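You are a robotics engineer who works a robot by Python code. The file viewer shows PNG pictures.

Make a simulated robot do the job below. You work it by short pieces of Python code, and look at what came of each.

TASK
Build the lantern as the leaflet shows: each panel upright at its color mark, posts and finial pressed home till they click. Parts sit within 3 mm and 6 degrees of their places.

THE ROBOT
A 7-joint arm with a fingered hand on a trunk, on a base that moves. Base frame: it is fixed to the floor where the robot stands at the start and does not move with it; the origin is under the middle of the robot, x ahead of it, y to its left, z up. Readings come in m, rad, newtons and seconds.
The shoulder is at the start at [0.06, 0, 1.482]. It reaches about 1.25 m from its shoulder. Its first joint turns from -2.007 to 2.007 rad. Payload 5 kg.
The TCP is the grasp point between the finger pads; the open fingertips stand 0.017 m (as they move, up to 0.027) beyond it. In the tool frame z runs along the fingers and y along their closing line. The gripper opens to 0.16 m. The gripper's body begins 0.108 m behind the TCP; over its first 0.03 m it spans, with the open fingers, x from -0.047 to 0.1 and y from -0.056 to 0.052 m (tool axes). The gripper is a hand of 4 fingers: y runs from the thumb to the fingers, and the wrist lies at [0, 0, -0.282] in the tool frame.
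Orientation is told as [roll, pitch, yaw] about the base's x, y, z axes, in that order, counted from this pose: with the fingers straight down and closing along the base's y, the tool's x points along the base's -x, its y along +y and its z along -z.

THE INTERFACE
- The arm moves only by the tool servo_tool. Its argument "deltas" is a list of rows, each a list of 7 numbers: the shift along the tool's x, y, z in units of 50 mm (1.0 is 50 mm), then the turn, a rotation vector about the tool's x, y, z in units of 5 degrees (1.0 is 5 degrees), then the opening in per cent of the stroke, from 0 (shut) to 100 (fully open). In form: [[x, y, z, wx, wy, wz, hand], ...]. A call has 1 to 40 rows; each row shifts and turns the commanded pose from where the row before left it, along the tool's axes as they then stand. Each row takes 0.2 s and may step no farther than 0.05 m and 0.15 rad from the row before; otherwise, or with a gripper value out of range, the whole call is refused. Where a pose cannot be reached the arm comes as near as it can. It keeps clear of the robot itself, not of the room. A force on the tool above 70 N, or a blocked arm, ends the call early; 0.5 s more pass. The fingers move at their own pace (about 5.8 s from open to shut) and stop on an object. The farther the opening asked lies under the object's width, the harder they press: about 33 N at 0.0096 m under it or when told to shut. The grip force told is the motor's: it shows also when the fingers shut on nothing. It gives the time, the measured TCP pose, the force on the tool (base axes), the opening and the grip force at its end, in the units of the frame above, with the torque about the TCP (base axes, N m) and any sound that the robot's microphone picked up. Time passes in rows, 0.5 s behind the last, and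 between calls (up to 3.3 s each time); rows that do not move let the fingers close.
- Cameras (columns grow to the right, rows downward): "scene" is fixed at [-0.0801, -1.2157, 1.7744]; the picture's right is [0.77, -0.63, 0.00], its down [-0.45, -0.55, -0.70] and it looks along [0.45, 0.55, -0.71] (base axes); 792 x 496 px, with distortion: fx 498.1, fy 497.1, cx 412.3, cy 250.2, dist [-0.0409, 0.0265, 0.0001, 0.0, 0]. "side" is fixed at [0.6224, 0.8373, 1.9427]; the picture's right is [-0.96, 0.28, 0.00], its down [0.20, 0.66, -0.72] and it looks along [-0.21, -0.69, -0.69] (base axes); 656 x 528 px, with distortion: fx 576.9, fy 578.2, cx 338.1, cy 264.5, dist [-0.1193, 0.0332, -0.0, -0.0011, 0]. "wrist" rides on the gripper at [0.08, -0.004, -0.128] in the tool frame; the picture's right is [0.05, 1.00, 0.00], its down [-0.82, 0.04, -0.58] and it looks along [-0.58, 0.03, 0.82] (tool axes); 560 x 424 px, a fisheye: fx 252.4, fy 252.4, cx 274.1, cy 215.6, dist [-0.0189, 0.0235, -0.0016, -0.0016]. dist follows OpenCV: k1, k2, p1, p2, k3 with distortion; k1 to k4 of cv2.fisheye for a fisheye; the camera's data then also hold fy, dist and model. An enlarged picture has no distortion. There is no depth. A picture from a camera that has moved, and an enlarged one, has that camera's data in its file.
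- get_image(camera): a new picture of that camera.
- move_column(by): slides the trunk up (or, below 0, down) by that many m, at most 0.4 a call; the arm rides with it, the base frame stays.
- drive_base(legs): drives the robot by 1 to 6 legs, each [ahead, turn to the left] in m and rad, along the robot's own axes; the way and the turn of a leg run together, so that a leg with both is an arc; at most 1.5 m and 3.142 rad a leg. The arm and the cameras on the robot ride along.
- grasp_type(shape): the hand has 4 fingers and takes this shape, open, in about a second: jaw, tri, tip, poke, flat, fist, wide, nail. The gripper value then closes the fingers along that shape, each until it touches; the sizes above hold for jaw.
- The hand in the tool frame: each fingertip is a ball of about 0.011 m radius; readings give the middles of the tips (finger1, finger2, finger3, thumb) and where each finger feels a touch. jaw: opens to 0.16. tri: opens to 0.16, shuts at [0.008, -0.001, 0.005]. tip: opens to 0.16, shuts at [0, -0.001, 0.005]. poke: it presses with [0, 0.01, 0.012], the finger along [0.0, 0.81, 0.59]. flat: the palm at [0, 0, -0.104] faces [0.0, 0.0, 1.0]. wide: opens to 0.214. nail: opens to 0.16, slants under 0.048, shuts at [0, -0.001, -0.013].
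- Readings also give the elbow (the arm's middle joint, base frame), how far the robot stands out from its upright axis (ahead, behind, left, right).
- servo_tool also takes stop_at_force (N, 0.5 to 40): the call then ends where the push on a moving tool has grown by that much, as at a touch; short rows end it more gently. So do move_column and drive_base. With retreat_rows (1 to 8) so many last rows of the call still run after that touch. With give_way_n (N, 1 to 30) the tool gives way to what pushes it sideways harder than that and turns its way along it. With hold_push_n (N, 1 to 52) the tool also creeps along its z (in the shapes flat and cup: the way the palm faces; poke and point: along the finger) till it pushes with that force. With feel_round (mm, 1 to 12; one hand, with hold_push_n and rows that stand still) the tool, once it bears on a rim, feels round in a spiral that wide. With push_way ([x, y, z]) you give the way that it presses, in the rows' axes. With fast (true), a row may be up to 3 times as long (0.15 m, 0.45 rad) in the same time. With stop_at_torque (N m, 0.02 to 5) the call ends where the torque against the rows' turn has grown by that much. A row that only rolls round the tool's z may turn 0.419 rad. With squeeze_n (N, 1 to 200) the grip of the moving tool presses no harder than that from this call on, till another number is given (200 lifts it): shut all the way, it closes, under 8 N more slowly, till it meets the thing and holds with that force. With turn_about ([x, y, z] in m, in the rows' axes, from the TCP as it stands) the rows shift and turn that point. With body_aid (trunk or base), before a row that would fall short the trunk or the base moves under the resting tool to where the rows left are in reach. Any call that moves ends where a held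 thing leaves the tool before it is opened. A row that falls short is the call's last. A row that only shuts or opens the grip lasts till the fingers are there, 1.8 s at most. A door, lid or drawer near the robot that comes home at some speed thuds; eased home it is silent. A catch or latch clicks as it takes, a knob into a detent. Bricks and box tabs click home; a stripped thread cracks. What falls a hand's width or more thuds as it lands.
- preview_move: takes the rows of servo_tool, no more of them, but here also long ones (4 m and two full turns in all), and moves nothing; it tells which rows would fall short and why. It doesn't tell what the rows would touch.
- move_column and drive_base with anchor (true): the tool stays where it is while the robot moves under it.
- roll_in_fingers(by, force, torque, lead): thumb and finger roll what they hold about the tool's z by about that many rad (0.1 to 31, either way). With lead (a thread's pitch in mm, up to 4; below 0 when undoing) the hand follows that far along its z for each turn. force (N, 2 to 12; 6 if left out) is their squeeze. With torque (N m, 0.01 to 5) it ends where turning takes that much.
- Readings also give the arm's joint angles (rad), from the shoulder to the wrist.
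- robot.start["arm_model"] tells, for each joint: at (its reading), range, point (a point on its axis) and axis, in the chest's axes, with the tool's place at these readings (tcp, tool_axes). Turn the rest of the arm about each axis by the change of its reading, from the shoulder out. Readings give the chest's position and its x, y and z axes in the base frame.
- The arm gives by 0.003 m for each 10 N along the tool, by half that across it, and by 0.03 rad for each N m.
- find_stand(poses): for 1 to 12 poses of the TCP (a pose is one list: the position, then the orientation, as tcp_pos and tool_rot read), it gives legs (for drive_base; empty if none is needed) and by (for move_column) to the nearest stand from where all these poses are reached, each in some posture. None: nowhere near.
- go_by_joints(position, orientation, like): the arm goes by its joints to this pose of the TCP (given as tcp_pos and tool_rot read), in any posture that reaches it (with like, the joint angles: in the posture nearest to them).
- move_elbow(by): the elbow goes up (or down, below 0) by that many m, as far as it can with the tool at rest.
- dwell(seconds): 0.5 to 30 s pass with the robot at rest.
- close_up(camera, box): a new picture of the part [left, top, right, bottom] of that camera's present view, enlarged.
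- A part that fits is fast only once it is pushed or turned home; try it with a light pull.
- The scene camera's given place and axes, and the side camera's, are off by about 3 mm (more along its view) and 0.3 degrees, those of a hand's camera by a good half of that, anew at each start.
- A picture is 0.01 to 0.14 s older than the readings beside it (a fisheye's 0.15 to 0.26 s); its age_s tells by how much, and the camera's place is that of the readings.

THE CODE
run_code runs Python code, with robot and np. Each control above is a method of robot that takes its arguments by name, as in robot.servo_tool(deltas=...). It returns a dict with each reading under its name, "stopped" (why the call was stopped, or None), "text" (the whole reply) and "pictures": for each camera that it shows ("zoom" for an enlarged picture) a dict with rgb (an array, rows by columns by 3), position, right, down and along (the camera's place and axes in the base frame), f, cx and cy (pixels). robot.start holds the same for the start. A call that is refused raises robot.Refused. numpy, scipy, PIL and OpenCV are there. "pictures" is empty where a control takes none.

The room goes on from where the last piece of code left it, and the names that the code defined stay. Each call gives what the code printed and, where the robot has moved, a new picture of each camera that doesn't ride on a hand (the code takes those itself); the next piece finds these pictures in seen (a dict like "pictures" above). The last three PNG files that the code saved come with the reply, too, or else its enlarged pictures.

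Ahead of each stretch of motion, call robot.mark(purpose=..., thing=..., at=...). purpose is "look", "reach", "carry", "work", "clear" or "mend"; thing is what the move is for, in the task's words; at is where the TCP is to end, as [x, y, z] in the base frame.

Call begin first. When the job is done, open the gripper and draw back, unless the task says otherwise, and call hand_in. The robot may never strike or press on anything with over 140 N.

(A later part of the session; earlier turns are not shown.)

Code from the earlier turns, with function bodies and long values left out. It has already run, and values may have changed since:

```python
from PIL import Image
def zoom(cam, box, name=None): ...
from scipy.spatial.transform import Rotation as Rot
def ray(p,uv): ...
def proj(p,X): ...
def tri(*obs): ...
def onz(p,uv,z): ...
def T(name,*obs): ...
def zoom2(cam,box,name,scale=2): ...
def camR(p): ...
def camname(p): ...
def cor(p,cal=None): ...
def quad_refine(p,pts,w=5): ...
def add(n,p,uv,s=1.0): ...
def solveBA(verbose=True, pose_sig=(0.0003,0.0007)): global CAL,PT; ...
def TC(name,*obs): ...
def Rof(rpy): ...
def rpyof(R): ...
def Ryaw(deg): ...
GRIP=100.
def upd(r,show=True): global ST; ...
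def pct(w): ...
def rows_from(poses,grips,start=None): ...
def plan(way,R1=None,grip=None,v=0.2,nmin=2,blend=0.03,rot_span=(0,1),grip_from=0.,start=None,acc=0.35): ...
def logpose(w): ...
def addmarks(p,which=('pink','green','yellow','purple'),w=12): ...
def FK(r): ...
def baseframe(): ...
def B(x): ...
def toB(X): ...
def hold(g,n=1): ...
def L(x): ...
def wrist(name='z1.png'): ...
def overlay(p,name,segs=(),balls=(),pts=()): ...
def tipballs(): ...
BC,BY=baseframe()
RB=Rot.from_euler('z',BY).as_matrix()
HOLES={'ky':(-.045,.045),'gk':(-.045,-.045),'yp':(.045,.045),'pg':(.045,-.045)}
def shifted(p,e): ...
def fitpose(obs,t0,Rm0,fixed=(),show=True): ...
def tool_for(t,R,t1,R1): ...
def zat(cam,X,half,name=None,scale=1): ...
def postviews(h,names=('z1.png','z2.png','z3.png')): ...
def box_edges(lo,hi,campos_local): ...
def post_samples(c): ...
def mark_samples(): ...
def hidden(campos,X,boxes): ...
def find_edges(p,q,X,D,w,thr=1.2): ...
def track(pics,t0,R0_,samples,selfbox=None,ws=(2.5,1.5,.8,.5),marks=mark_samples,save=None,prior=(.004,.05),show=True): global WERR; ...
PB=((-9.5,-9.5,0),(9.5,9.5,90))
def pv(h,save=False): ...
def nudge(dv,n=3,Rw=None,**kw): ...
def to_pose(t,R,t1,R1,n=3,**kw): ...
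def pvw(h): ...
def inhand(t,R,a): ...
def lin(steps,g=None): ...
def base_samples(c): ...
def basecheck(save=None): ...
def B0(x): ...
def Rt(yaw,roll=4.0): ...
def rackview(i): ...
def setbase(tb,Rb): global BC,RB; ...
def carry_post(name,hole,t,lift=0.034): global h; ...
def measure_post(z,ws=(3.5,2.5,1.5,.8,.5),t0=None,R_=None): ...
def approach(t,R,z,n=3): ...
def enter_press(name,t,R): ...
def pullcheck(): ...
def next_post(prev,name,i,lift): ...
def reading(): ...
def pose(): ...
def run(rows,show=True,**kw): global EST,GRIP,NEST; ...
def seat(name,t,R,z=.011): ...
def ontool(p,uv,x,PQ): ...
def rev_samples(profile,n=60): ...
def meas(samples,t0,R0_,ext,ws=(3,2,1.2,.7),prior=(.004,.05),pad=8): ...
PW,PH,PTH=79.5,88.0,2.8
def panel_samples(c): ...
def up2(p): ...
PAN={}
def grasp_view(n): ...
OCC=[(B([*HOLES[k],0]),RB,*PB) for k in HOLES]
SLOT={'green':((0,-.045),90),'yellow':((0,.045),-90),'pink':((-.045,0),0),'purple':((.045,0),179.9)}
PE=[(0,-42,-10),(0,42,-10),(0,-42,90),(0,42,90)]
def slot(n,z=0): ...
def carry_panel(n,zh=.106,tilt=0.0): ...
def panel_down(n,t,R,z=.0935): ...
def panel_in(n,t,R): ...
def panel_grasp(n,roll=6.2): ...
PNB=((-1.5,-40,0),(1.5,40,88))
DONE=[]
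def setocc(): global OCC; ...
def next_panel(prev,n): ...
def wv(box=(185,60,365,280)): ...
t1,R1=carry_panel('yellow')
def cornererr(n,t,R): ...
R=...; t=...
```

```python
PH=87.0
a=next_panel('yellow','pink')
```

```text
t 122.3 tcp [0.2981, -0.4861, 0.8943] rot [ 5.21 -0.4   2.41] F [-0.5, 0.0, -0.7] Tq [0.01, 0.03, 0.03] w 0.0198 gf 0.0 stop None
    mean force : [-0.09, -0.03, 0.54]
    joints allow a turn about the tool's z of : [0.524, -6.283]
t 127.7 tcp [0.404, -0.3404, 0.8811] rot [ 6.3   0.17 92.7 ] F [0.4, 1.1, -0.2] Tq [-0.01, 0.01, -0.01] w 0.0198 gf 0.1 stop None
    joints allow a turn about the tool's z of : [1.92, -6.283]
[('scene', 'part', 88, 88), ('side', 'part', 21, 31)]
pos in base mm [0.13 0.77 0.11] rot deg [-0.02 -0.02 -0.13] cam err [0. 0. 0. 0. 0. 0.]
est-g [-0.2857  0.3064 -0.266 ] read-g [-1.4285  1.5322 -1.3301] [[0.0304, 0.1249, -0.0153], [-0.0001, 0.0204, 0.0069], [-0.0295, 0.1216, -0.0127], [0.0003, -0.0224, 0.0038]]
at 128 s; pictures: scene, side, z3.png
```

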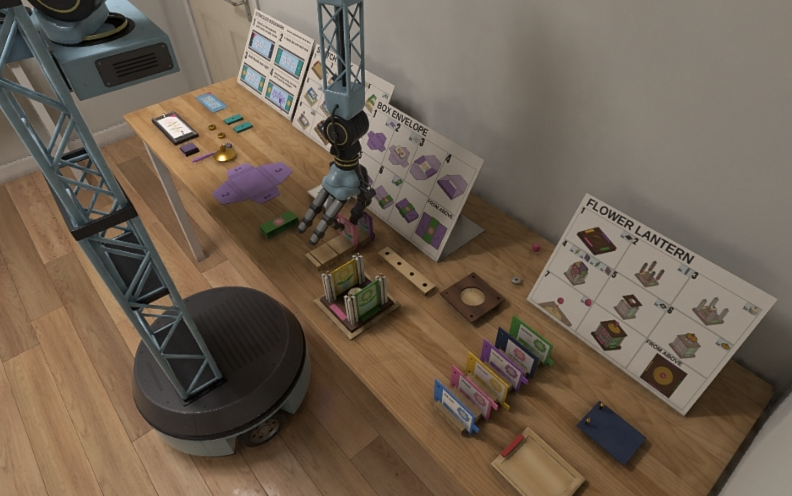

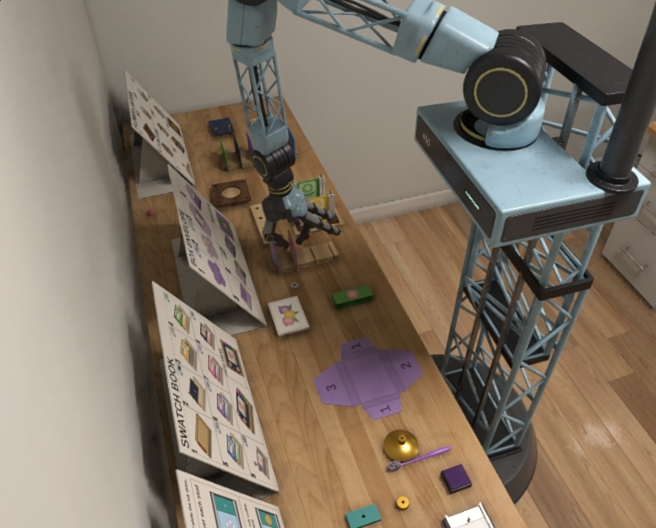

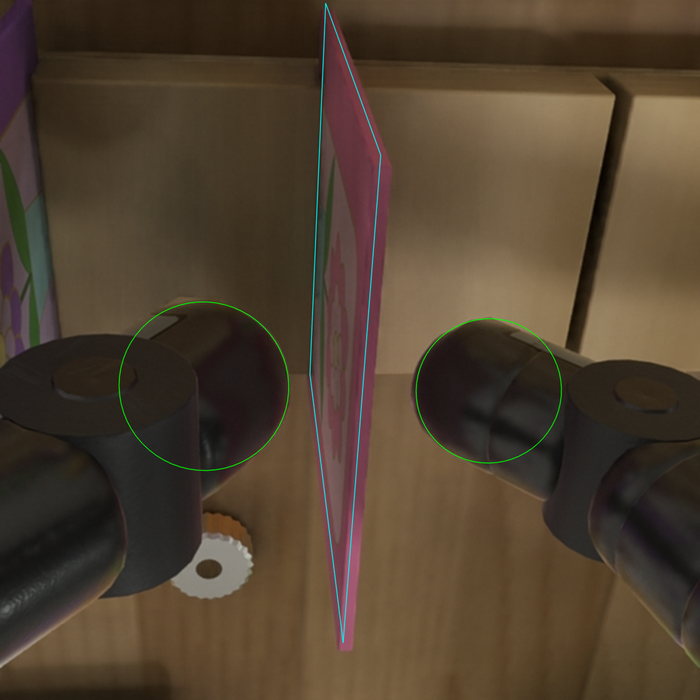

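```python
def basecheck(save=None):
    pts=[B([i*.07,j*.07,0]) for i in(-1,1) for j in(-1,1)]
    return track([zat('scene',pts,2,None,2),zat('side',pts,2,None,2)],BC+[0,0,.00008],RB,base_samples,save=save,prior=(np.array([.004,.004,1e-6]),np.array([1e-6,1e-6,.05])))
t1,R1=carry_panel('pink')
setbase(*basecheck()); setocc()
t,R=meas(panel_samples,t1,R1,PE,ws=(5,3,2,1.2,.6)); a=wv()
```

```text
t 129.4 tcp [0.4038, -0.3405, 0.8811] rot [ 6.3   0.17 92.7 ] F [-0.6, -0.5, -0.5] Tq [0.03, 0.04, -0.01] w 0.0005 gf 19.5 stop None
    mean force : [-0.12, 0.03, 0.02]
    touch : [None, [0.0, -0.0001, 0.0047], None, [0.0003, -0.003, 0.0039]]
    joints allow a turn about the tool's z of : [1.92, -6.283]
[[0.0298, 0.1144, -0.0057], [-0.0003, 0.0069, 0.005], [-0.0303, 0.1115, -0.0029], [0.0001, -0.012, 0.0032]]
turn -0.16078914899282865
t 132.8 tcp [0.254, -0.5347, 1.0018] rot [ 4.87  0.29 92.65] F [0.2, -0.1, -0.3] Tq [-0.03, 0.04, -0.02] w 0.0005 gf 20.2 stop None
    mean force : [0.04, -0.13, -0.46]
    touch : [None, [0.0, -0.0003, 0.0052], None, [0.0, -0.003, 0.0042]]
    joints allow a turn about the tool's z of : [2.094, -5.934]
[('scene', 'part', 87, 87), ('side', 'part', 74, 74)]
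pos in base mm [ 0.04 -0.1   0.08] rot deg [0.   0.   0.02] cam err [0. 0. 0. 0. 0. 0.]
[('scene', 'part', 53, 72), ('side', 'part', 69, 73)]
pos in base mm [-43.45  -1.49 108.52] rot deg [ 0.06 -0.09 -0.18] cam err [0. 0. 0. 0. 0. 0.]
at 133 s; pictures: scene, side, z1.png, z2.png, z3.png
```

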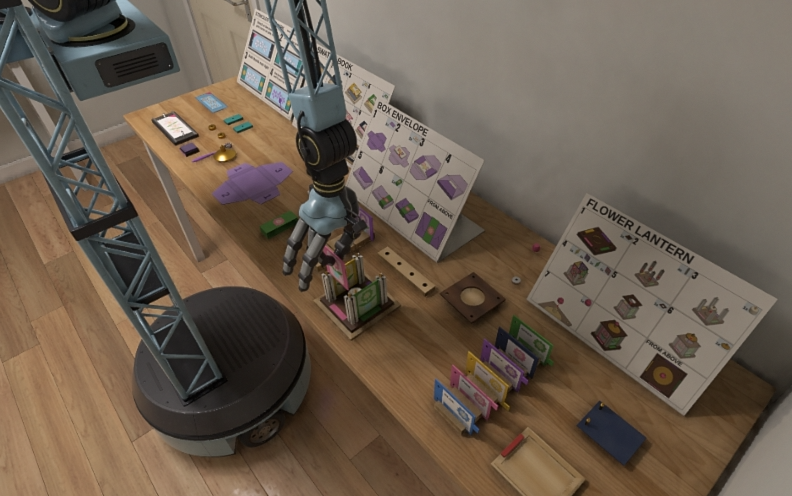

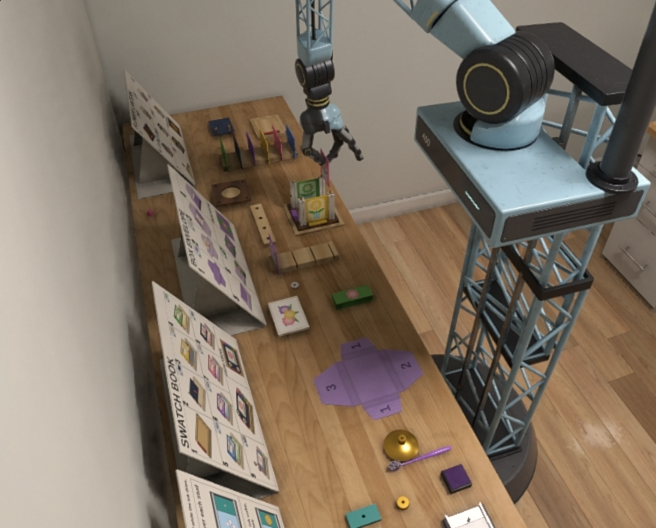

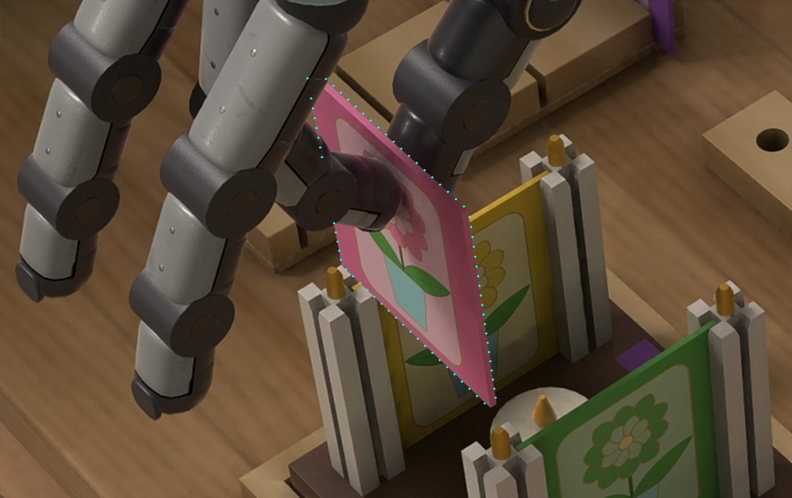

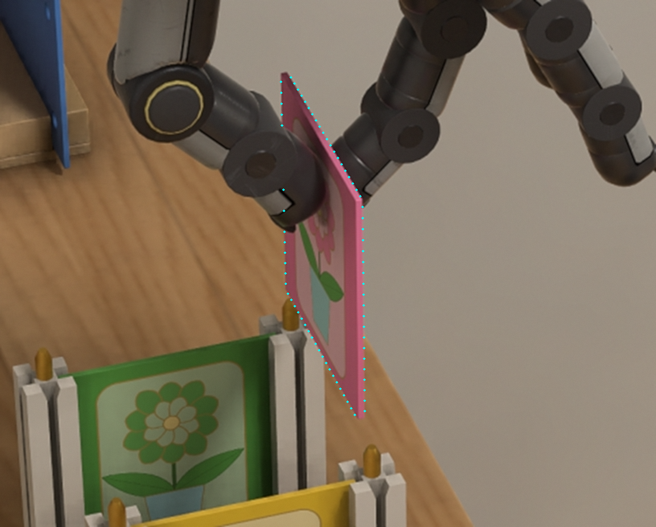

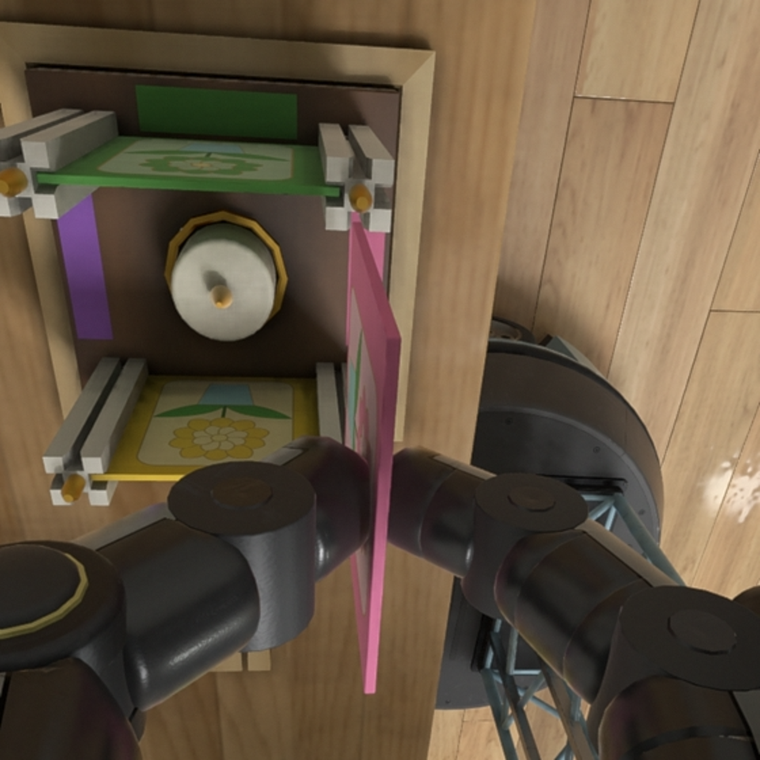

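```python
def panel_down(n,t,R,z=.0935):
    t1,R1=slot(n,z)
    if np.degrees(np.linalg.norm(Rot.from_matrix(R1@R.T).as_rotvec()))<.4: P1,Q1=tool_for(t,R,t1,R)
    else: P1,Q1=tool_for(t,R,t1,R1)
    run(plan([P1+[0,0,.005],P1],Q1,nmin=4,v=0.05)+hold(0,2))
    t,R=meas(panel_samples,t1,R1,PE,ws=(3,2,1.2,.6))
    print('corner err mm (normal, along, up)',[((t+R@[0,j*PW/2000,0]-t1-R1@[0,j*PW/2000,0])@R1*1000).round(2) for j in(-1,1)])
    return t,R
t,R=panel_down('pink',t,R)
if cornererr('pink',t,R)<0.9: t,R=panel_in('pink',t,R)
a=wv()
```

```text
t 134.3 tcp [0.2529, -0.5317, 0.9864] rot [ 4.87  0.29 92.65] F [-0.9, -0.5, -0.6] Tq [-0.02, -0.02, 0.04] w 0.0003 gf 19.8 stop None
    mean force : [-0.14, 0.03, -0.43]
    touch : [None, [0.0007, -0.0005, 0.0046], None, [-0.0003, -0.0031, 0.0035]]
    joints allow a turn about the tool's z of : [2.094, -5.934]
[('scene', 'part', 59, 69), ('side', 'part', 57, 71)]
pos in base mm [-45.83   0.39  93.81] rot deg [-0.19 -0.11 -0.19] cam err [0. 0. 0. 0. 0. 0.]
corner err mm (normal, along, up) [array([-0.96,  0.39,  0.44]), array([-0.69,  0.39,  0.18])]
at 134 s; pictures: scene, side, z1.png, z2.png, z3.png
```

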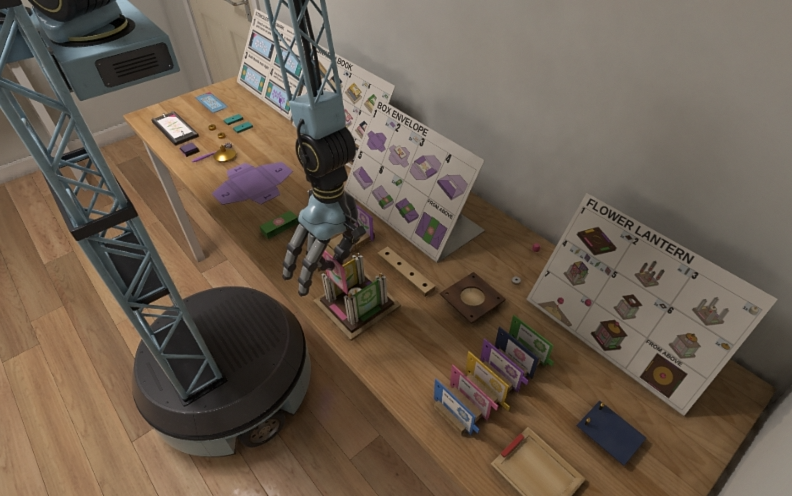

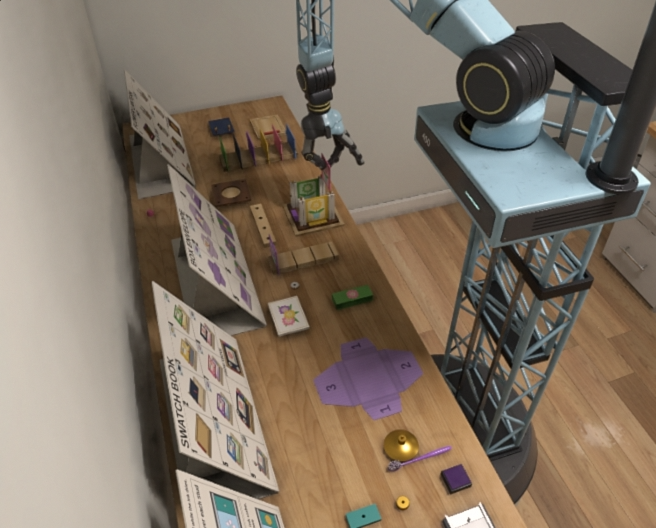

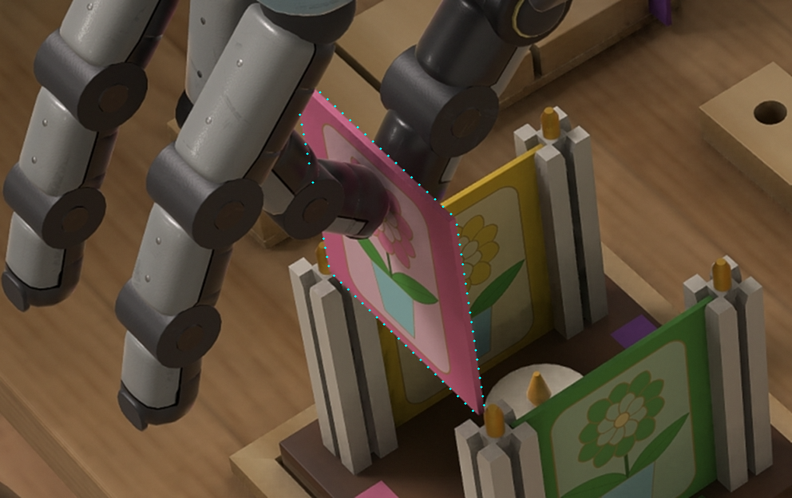

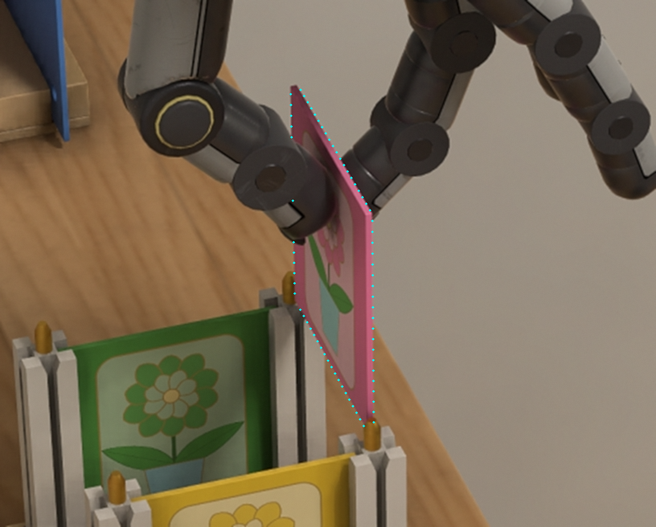

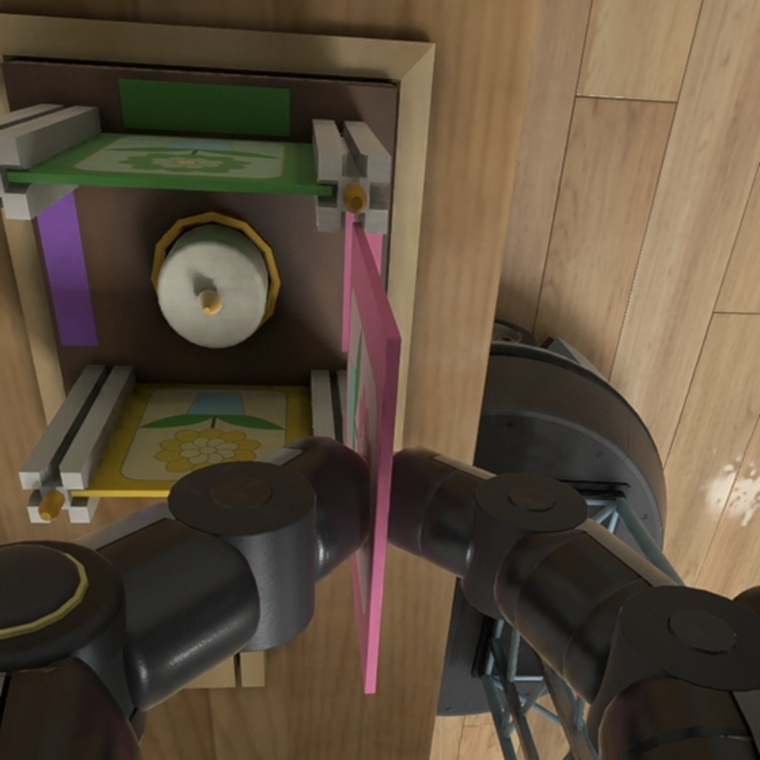

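```python
t,R=panel_in('pink',t,R); a=wv()
```

```text
t 139.5 tcp [0.2523, -0.531, 0.8923] rot [ 4.93  0.29 92.65] F [0.5, 0.2, 2.6] Tq [0.01, 0.02, 0.02] w 0.0 gf 19.8 stop None
    mean force : [-0.16, 0.08, 1.82]
    touch : [None, [0.001, 0.0003, 0.0046], None, [0.0009, -0.0027, 0.0034]]
    joints allow a turn about the tool's z of : [2.094, -6.109]
[('scene', 'part', 30, 31), ('side', 'part', 16, 16)]
pos in base mm [-44.01  -0.02  -2.91] rot deg [-0.08 -0.88  0.03] cam err [0. 0. 0. 0. 0. 0.]
at 140 s; pictures: scene, side, z1.png, z2.png, z3.png
```

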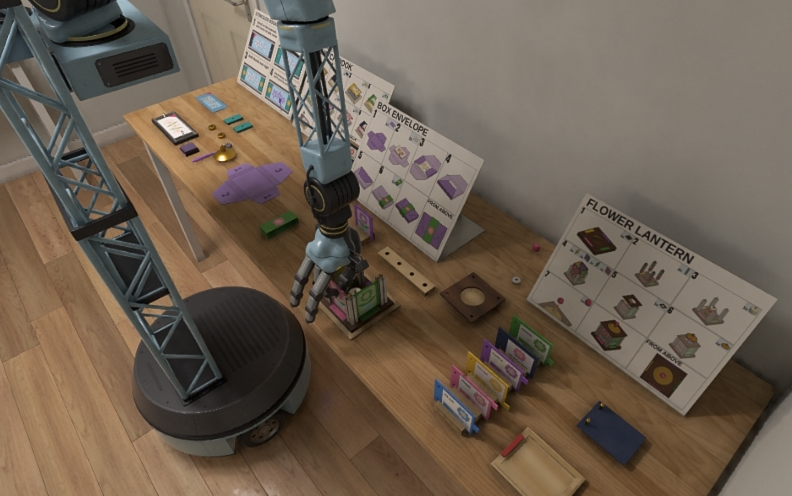

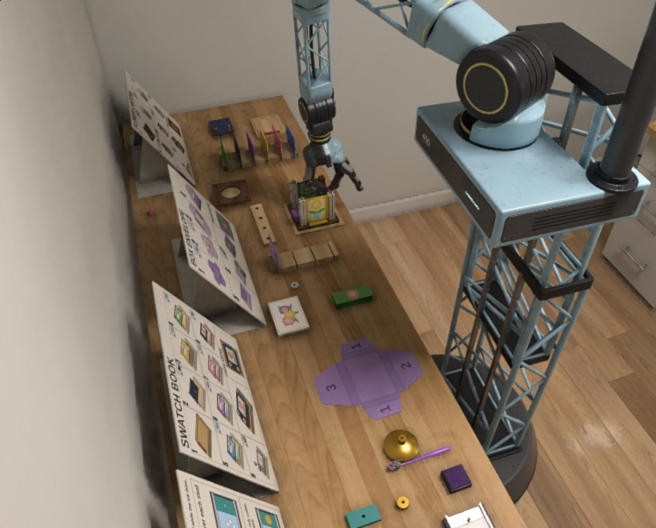

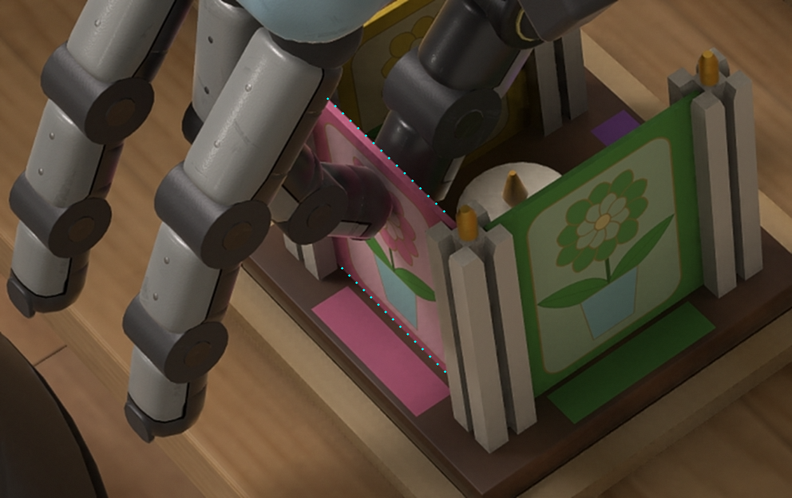

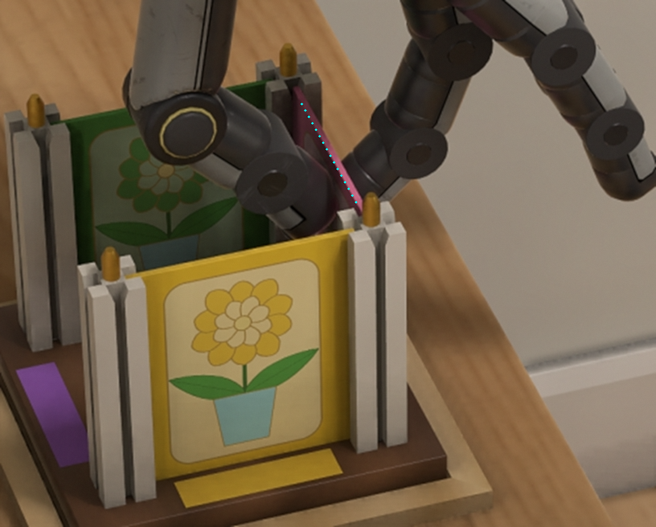

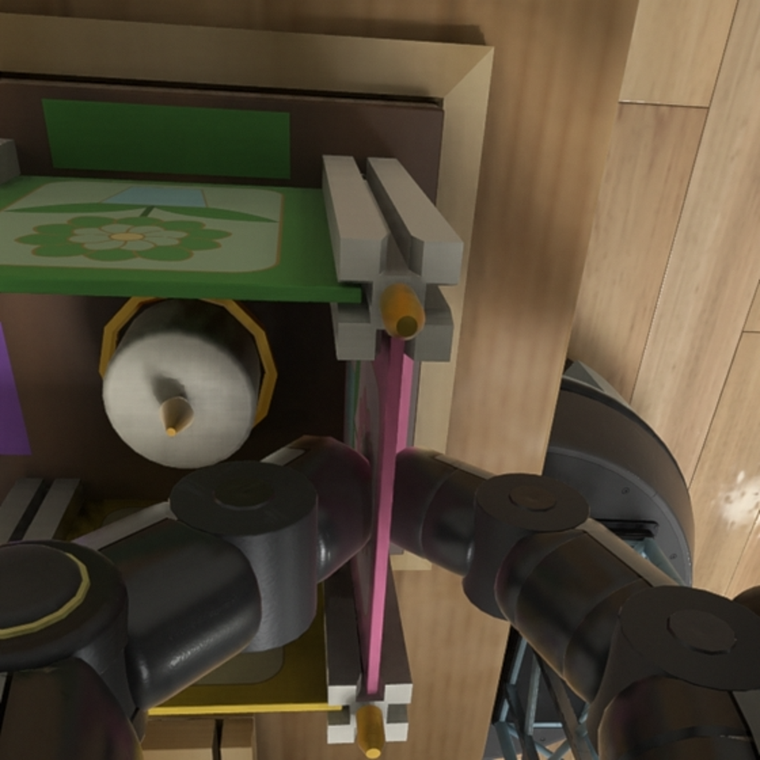

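```python
a=next_panel('pink','purple')
```

```text
t 141.2 tcp [0.253, -0.5324, 0.8923] rot [ 4.87  0.29 92.65] F [0.3, -0.3, 0.4] Tq [0.03, 0.0, 0.0] w 0.02 gf 0.1 stop None
    mean force : [0.33, -0.16, 0.87]
    joints allow a turn about the tool's z of : [2.094, -6.109]
t 144.6 tcp [0.459, -0.3378, 0.88] rot [ 6.07 -0.17 92.48] F [0.4, 0.0, 0.0] Tq [0.02, -0.01, -0.02] w 0.02 gf 0.0 stop None
    joints allow a turn about the tool's z of : [1.571, -6.283]
[('scene', 'part', 88, 88), ('side', 'part', 33, 39)]
pos in base mm [-0.96  0.14  0.08] rot deg [ 0.  0. -0.] cam err [0. 0. 0. 0. 0. 0.]
est-g [-0.3081  0.0209 -0.4933] read-g [-1.5406  0.1043 -2.4664] [[0.0303, 0.1254, -0.015], [-0.0004, 0.0203, 0.0062], [-0.0303, 0.1229, -0.0148], [-0.0003, -0.0215, 0.0038]]
at 145 s; pictures: scene, side, z3.png
```

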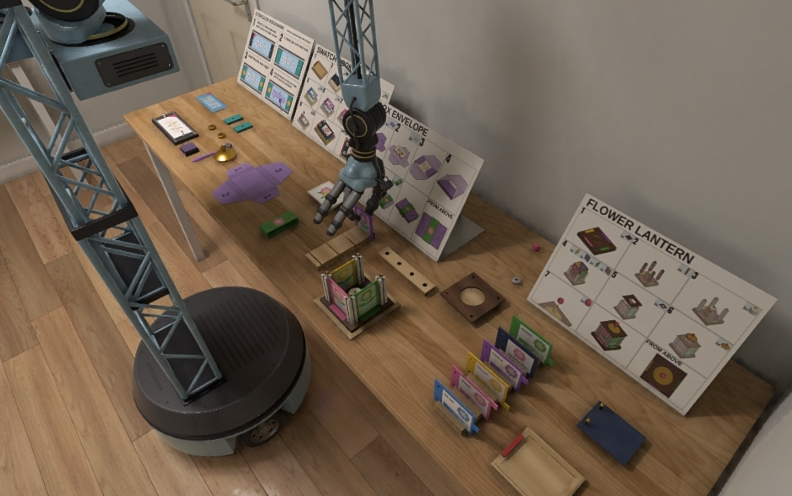

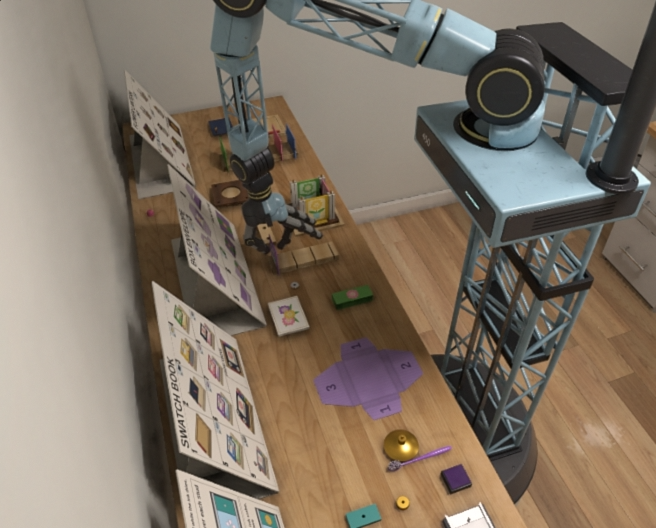

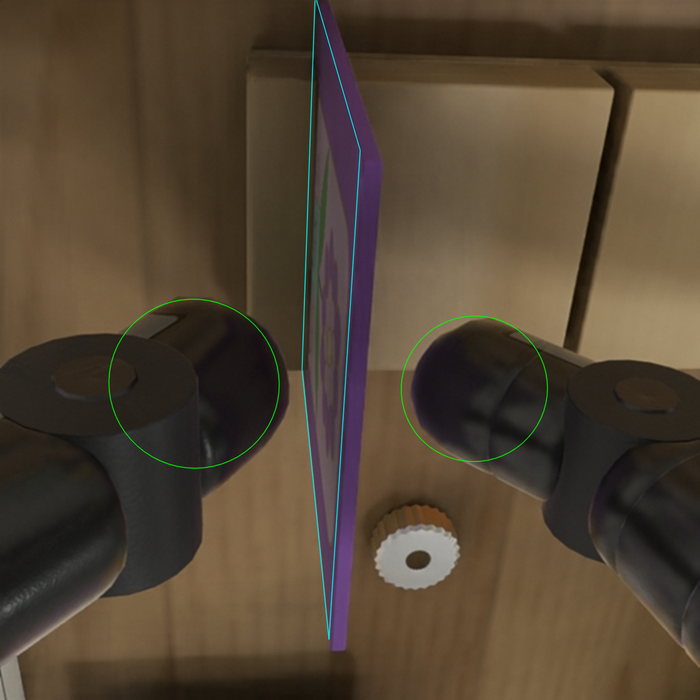

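```python
SLOT['purple']=((.045,0),180)
def plan(way,R1=None,grip=None,v=0.2,nmin=2,blend=0.03,rot_span=(0,1),grip_from=0.,start=None,acc=0.35,turn=0):
    p0,Ra=start or pose(); R1=Ra if R1 is None else R1
    P=[p0]+[np.array(w,float) for w in way]; pts=[P[0]]
    for i in range(1,len(P)-1):
        a,b,c=P[i-1],P[i],P[i+1]; la,lc=np.linalg.norm(a-b),np.linalg.norm(c-b)
        A=b+(a-b)/la*min(blend,la*.5); C=b+(c-b)/lc*min(blend,lc*.5)
        pts+=[(1-t)**2*A+2*t*(1-t)*b+t*t*C for t in np.linspace(0,1,12)]
    pts.append(P[-1]); pts=np.array(pts); s=np.r_[0,np.cumsum(np.linalg.norm(np.diff(pts,axis=0),axis=1)+1e-12)]; Ls=s[-1]
    rv=Rot.from_matrix(Ra.T@R1).as_rotvec()
    if turn and -rv[2]*turn<0: rv=rv*(1-2*np.pi/np.linalg.norm(rv))
    n=max(nmin,int(np.ceil(max(1.5*Ls/v,np.sqrt(6*Ls/acc))/0.2)))
    g1=GRIP if grip is None else grip
    while True:
        k=np.arange(n)+.5; ra=min(4.,n/2); vel=np.sin(np.clip(np.minimum(k,n-k)/ra,0,1)*np.pi/2); u=np.cumsum(vel)/vel.sum()
        ur=np.clip((u-rot_span[0])/(rot_span[1]-rot_span[0]),0,1)
        poses=[(np.array([np.interp(x*Ls,s,pts[:,k]) for k in range(3)]),Ra@Rot.from_rotvec(rv*y).as_matrix()) for x,y in zip(u,ur)]
        rows=rows_from(poses,[g1 if x>=grip_from else GRIP for x in u],(p0,Ra)); a=np.array(rows)
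        if np.linalg.norm(a[:,:3],axis=1).max()<.98 and np.radians(5*np.linalg.norm(a[:,3:6],axis=1).max())<.145: return rows
        n+=1
n='purple'; t,R=PAN[n]; t1,R1=slot(n,.106); P0,Q0=pose(); P1,Q1=tool_for(t,R,t1,R1); zt=P1[2]+.016
mk=lambda: plan([[P0[0],P0[1],zt],[P1[0],P1[1],zt],P1],Q1,0,v=0.2,blend=0.05,rot_span=(.14,.97),turn=1)
rows=mk(); print(len(rows),np.array(rows)[:,5].sum()*5); pv_=robot.preview_move(deltas=rows)['text']; print(pv_)
if pv_.startswith('every'):
    run(hold(0,1),squeeze_n=20)
    robot.mark(purpose='carry',thing='purple panel',at=L(P1-[0,0,.106]))
    run(rows+hold(0,2))
    setbase(*basecheck()); setocc()
    t,R=meas(panel_samples,t1,R1,PE,ws=(5,3,2,1.2,.6)); a=wv()
```

```text
30 -179.33293852820353
every row is in reach
fingertips at the last pose, as now bent (base frame): [[0.466, -0.493, 1.027], [0.364, -0.528, 0.997], [0.468, -0.553, 1.027], [0.322, -0.531, 0.996]]
t 146.5 tcp [0.4589, -0.3379, 0.88] rot [ 6.07 -0.17 92.48] F [-0.3, 0.0, -0.9] Tq [-0.02, 0.01, -0.04] w 0.0 gf 19.7 stop None
    mean force : [0.18, -0.01, 0.1]
    touch : [None, [0.0, 0.0004, 0.0051], None, [-0.0002, -0.0019, 0.0042]]
    joints allow a turn about the tool's z of : [1.571, -6.283]
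t 153.4 tcp [0.3439, -0.5297, 1.0015] rot [  4.81   0.   -87.15] F [-0.4, 0.8, -1.0] Tq [-0.01, 0.01, 0.0] w 0.0 gf 19.8 stop None
    mean force : [0.17, -0.06, -0.13]
    touch : [None, [0.0001, 0.0008, 0.0048], None, [-0.0004, -0.0011, 0.004]]
    joints allow a turn about the tool's z of : [5.236, -2.793]
[('scene', 'part', 87, 87), ('side', 'part', 74, 74)]
pos in base mm [-0.01  0.03  0.08] rot deg [0.   0.   0.03] cam err [0. 0. 0. 0. 0. 0.]
[('scene', 'part', 70, 75), ('side', 'part', 68, 75)]
pos in base mm [ 43.75  -0.01 110.13] rot deg [   0.15    2.02 -179.94] cam err [0. 0. 0. 0. 0. 0.]
at 153 s; pictures: scene, side, z1.png, z2.png, z3.png
```

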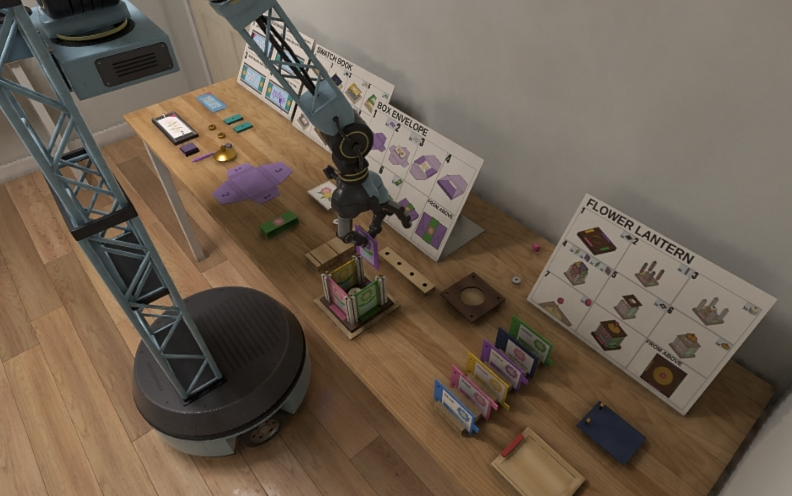

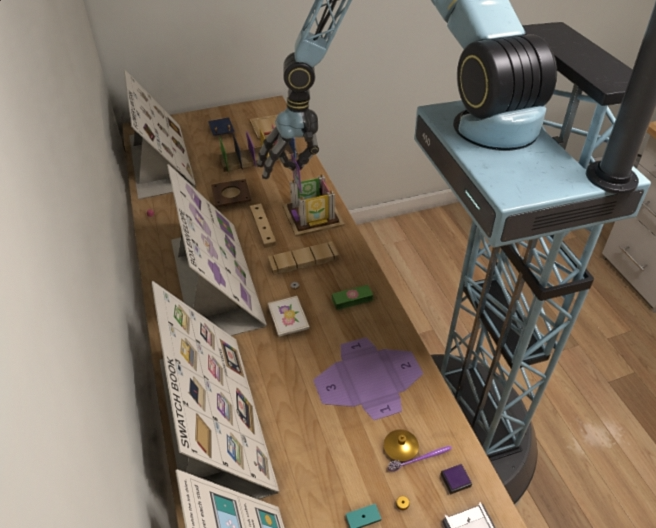

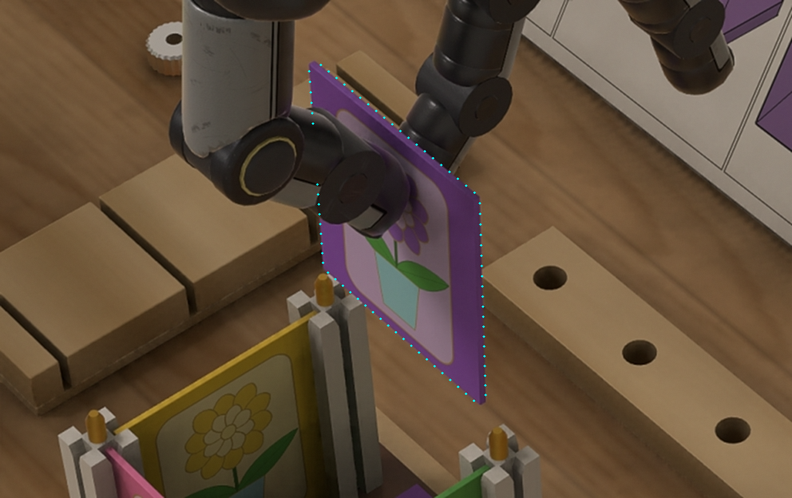

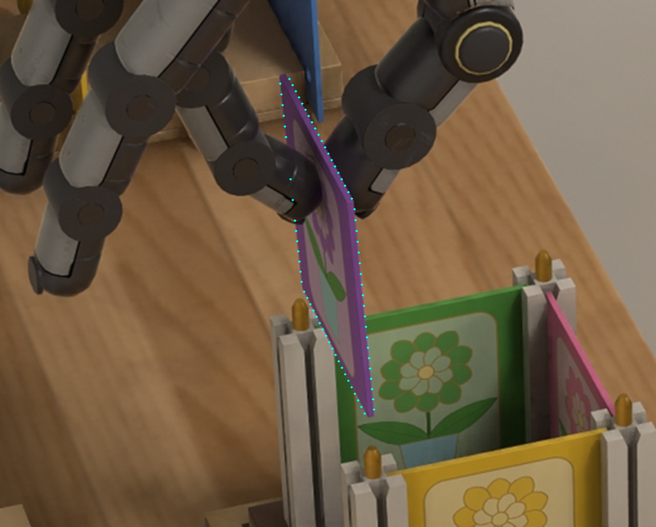

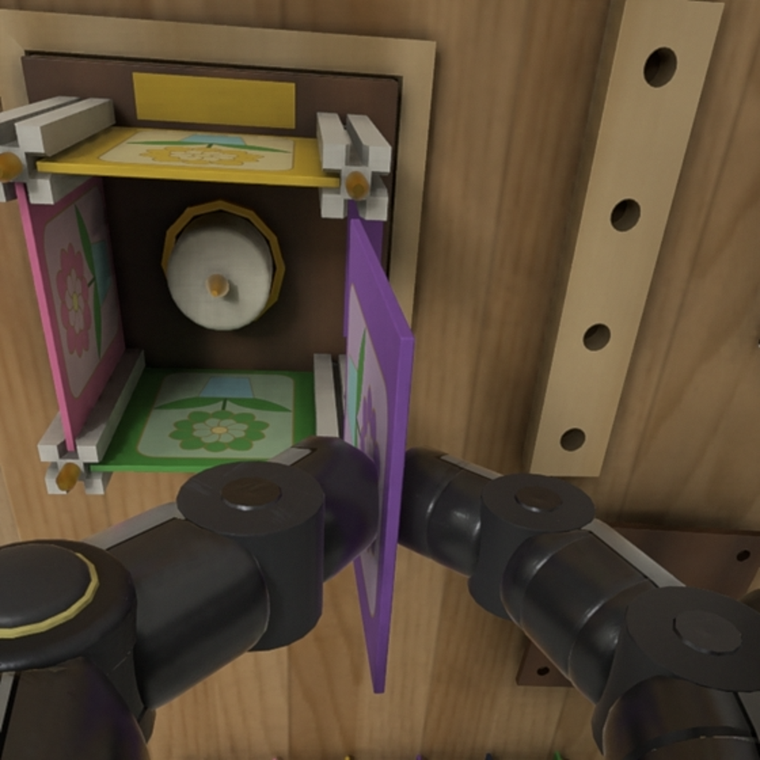

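```python
t,R=panel_down('purple',t,R)
if cornererr('purple',t,R)<1.1: t,R=panel_in('purple',t,R)
a=wv()
```

```text
t 154.7 tcp [0.343, -0.529, 0.985] rot [  6.7   -0.17 -87.09] F [0.4, 0.1, 0.4] Tq [-0.02, 0.01, 0.0] w 0.0 gf 20.1 stop None
    mean force : [0.09, -0.18, 0.03]
    touch : [None, [-0.0007, 0.0009, 0.0041], None, [0.0, -0.0011, 0.0044]]
    joints allow a turn about the tool's z of : [5.236, -2.793]
[('scene', 'part', 68, 71), ('side', 'part', 54, 76)]
pos in base mm [44.93  0.86 93.37] rot deg [   0.19    0.09 -179.91] cam err [0. 0. 0. 0. 0. 0.]
corner err mm (normal, along, up) [array([ 0.14, -0.86, -0.  ]), array([ 0.01, -0.86, -0.27])]
t 156.1 tcp [0.3426, -0.5302, 0.9813] rot [  6.59  -0.17 -87.15] F [0.1, 1.0, 2.4] Tq [0.0, -0.01, -0.04] w 0.0 gf 20.3 stop stopped in row 4: the force on the tool changed by as much as was asked; the commanded pose now lies on the row's line, as far along as the tool got
    touch : [None, [-0.0003, 0.001, 0.0056], None, [0.0011, -0.0012, 0.0033]]
    joints allow a turn about the tool's z of : [5.236, -2.793]
    stopped in row 4 : the force on the tool changed by as much as was asked; the commanded pose now lies on the row's line, as far along as the tool got
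[('scene', 'part', 67, 71), ('side', 'part', 59, 76)]
pos in base mm [44.27 -1.81 88.7 ] rot deg [  -1.62   -0.18 -179.83] cam err [0. 0. 0. 0. 0. 0.]
at 156 s; pictures: scene, side, z1.png, z2.png, z3.png
```

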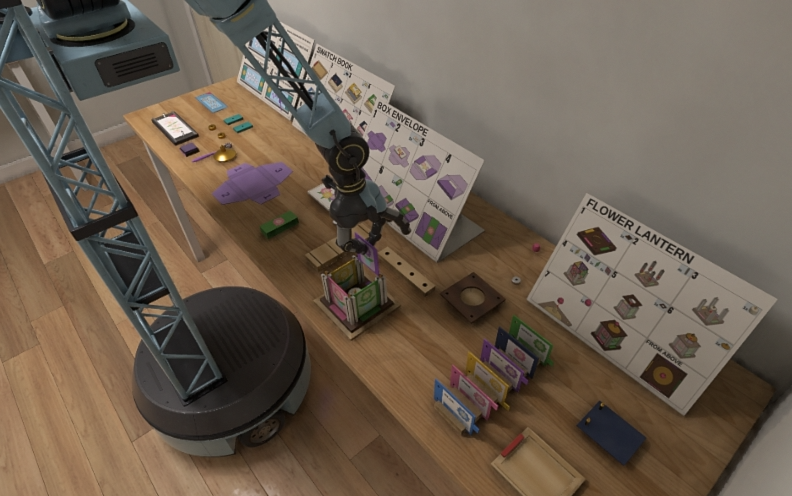

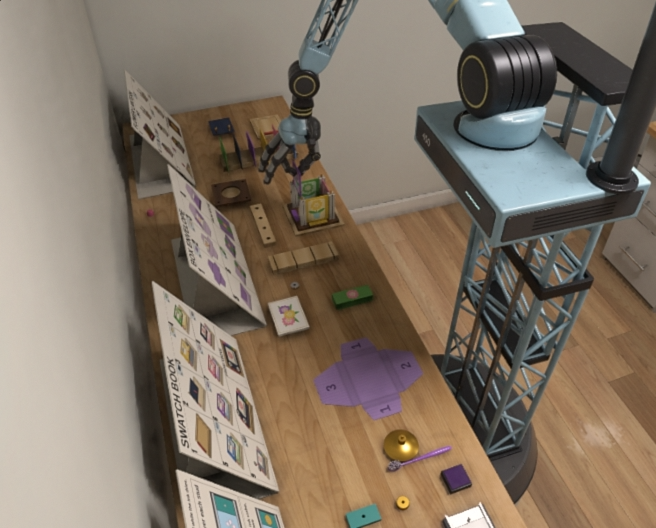

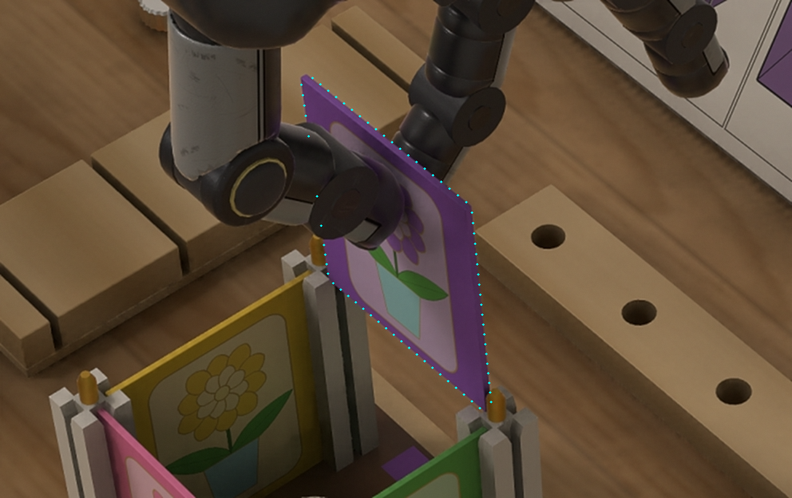

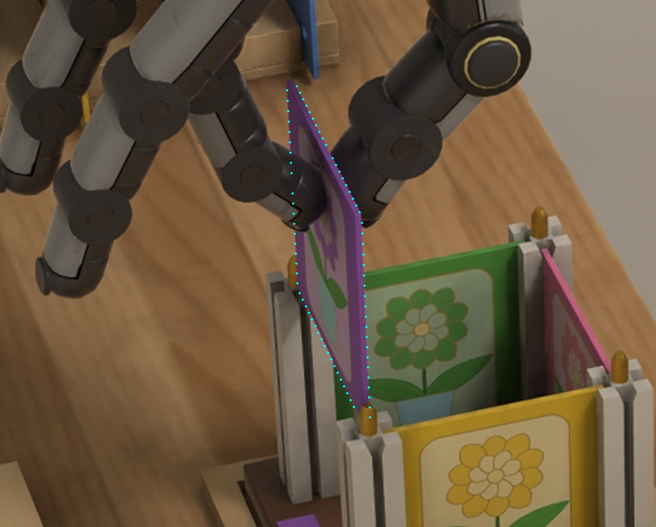

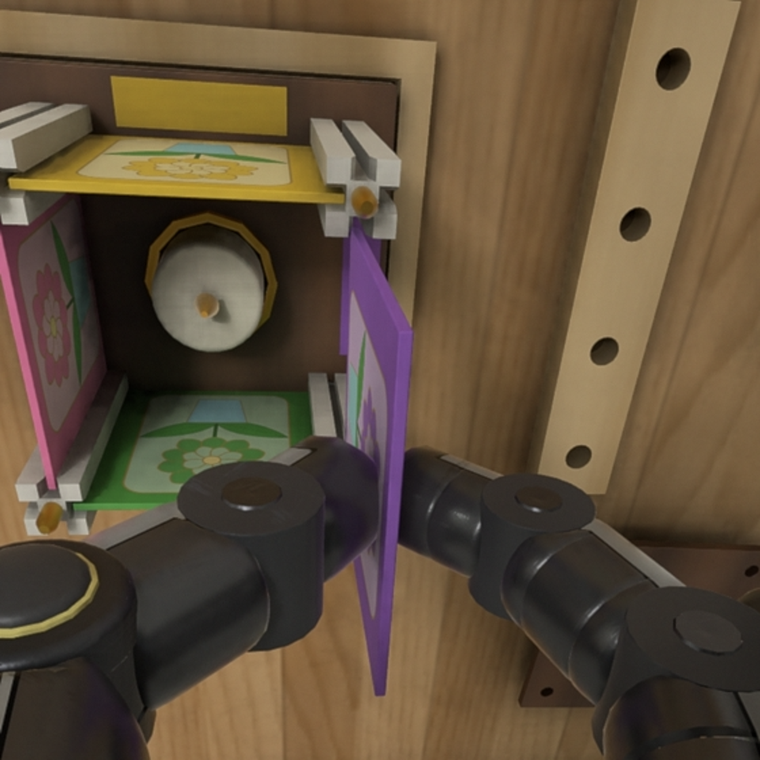

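```python
t1,R1=slot('purple',.0915)
robot.mark(purpose='mend',thing='purple panel',at=L(t1+[0,0,.077]))
setbase(*basecheck()); setocc(); t1,R1=slot('purple',.0915)
P1,Q1=tool_for(t,R,t1,R1); P,_=pose()
run(plan([P1+[0,0,.0007]],Q1,nmin=3,v=.03)+hold(0,2))
t,R=meas(panel_samples,t1,R1,PE,ws=(3,2,1.2,.6)); print(cornererr('purple',t,R))
a=wv((245,95,305,155))
```

```text
[('scene', 'part', 87, 87), ('side', 'part', 74, 74)]
pos in base mm [ 0.02 -0.04  0.08] rot deg [ 0.    0.   -0.02] cam err [0. 0. 0. 0. 0. 0.]
t 157.2 tcp [0.3443, -0.5314, 0.9827] rot [  6.65   1.38 -87.38] F [-0.3, -0.2, -1.0] Tq [0.03, -0.02, 0.03] w 0.0 gf 19.7 stop None
    mean force : [0.13, 0.04, 0.57]
    touch : [None, [0.0008, 0.0013, 0.0048], None, [0.0004, -0.0009, 0.004]]
    joints allow a turn about the tool's z of : [5.236, -2.793]
[('scene', 'part', 68, 72), ('side', 'part', 44, 75)]
pos in base mm [45.52  1.24 90.92] rot deg [  1.55   0.15 179.86] cam err [0. 0. 0. 0. 0. 0.]
1.2508056294513823
at 157 s; pictures: scene, side, z1.png, z2.png, z3.png
```

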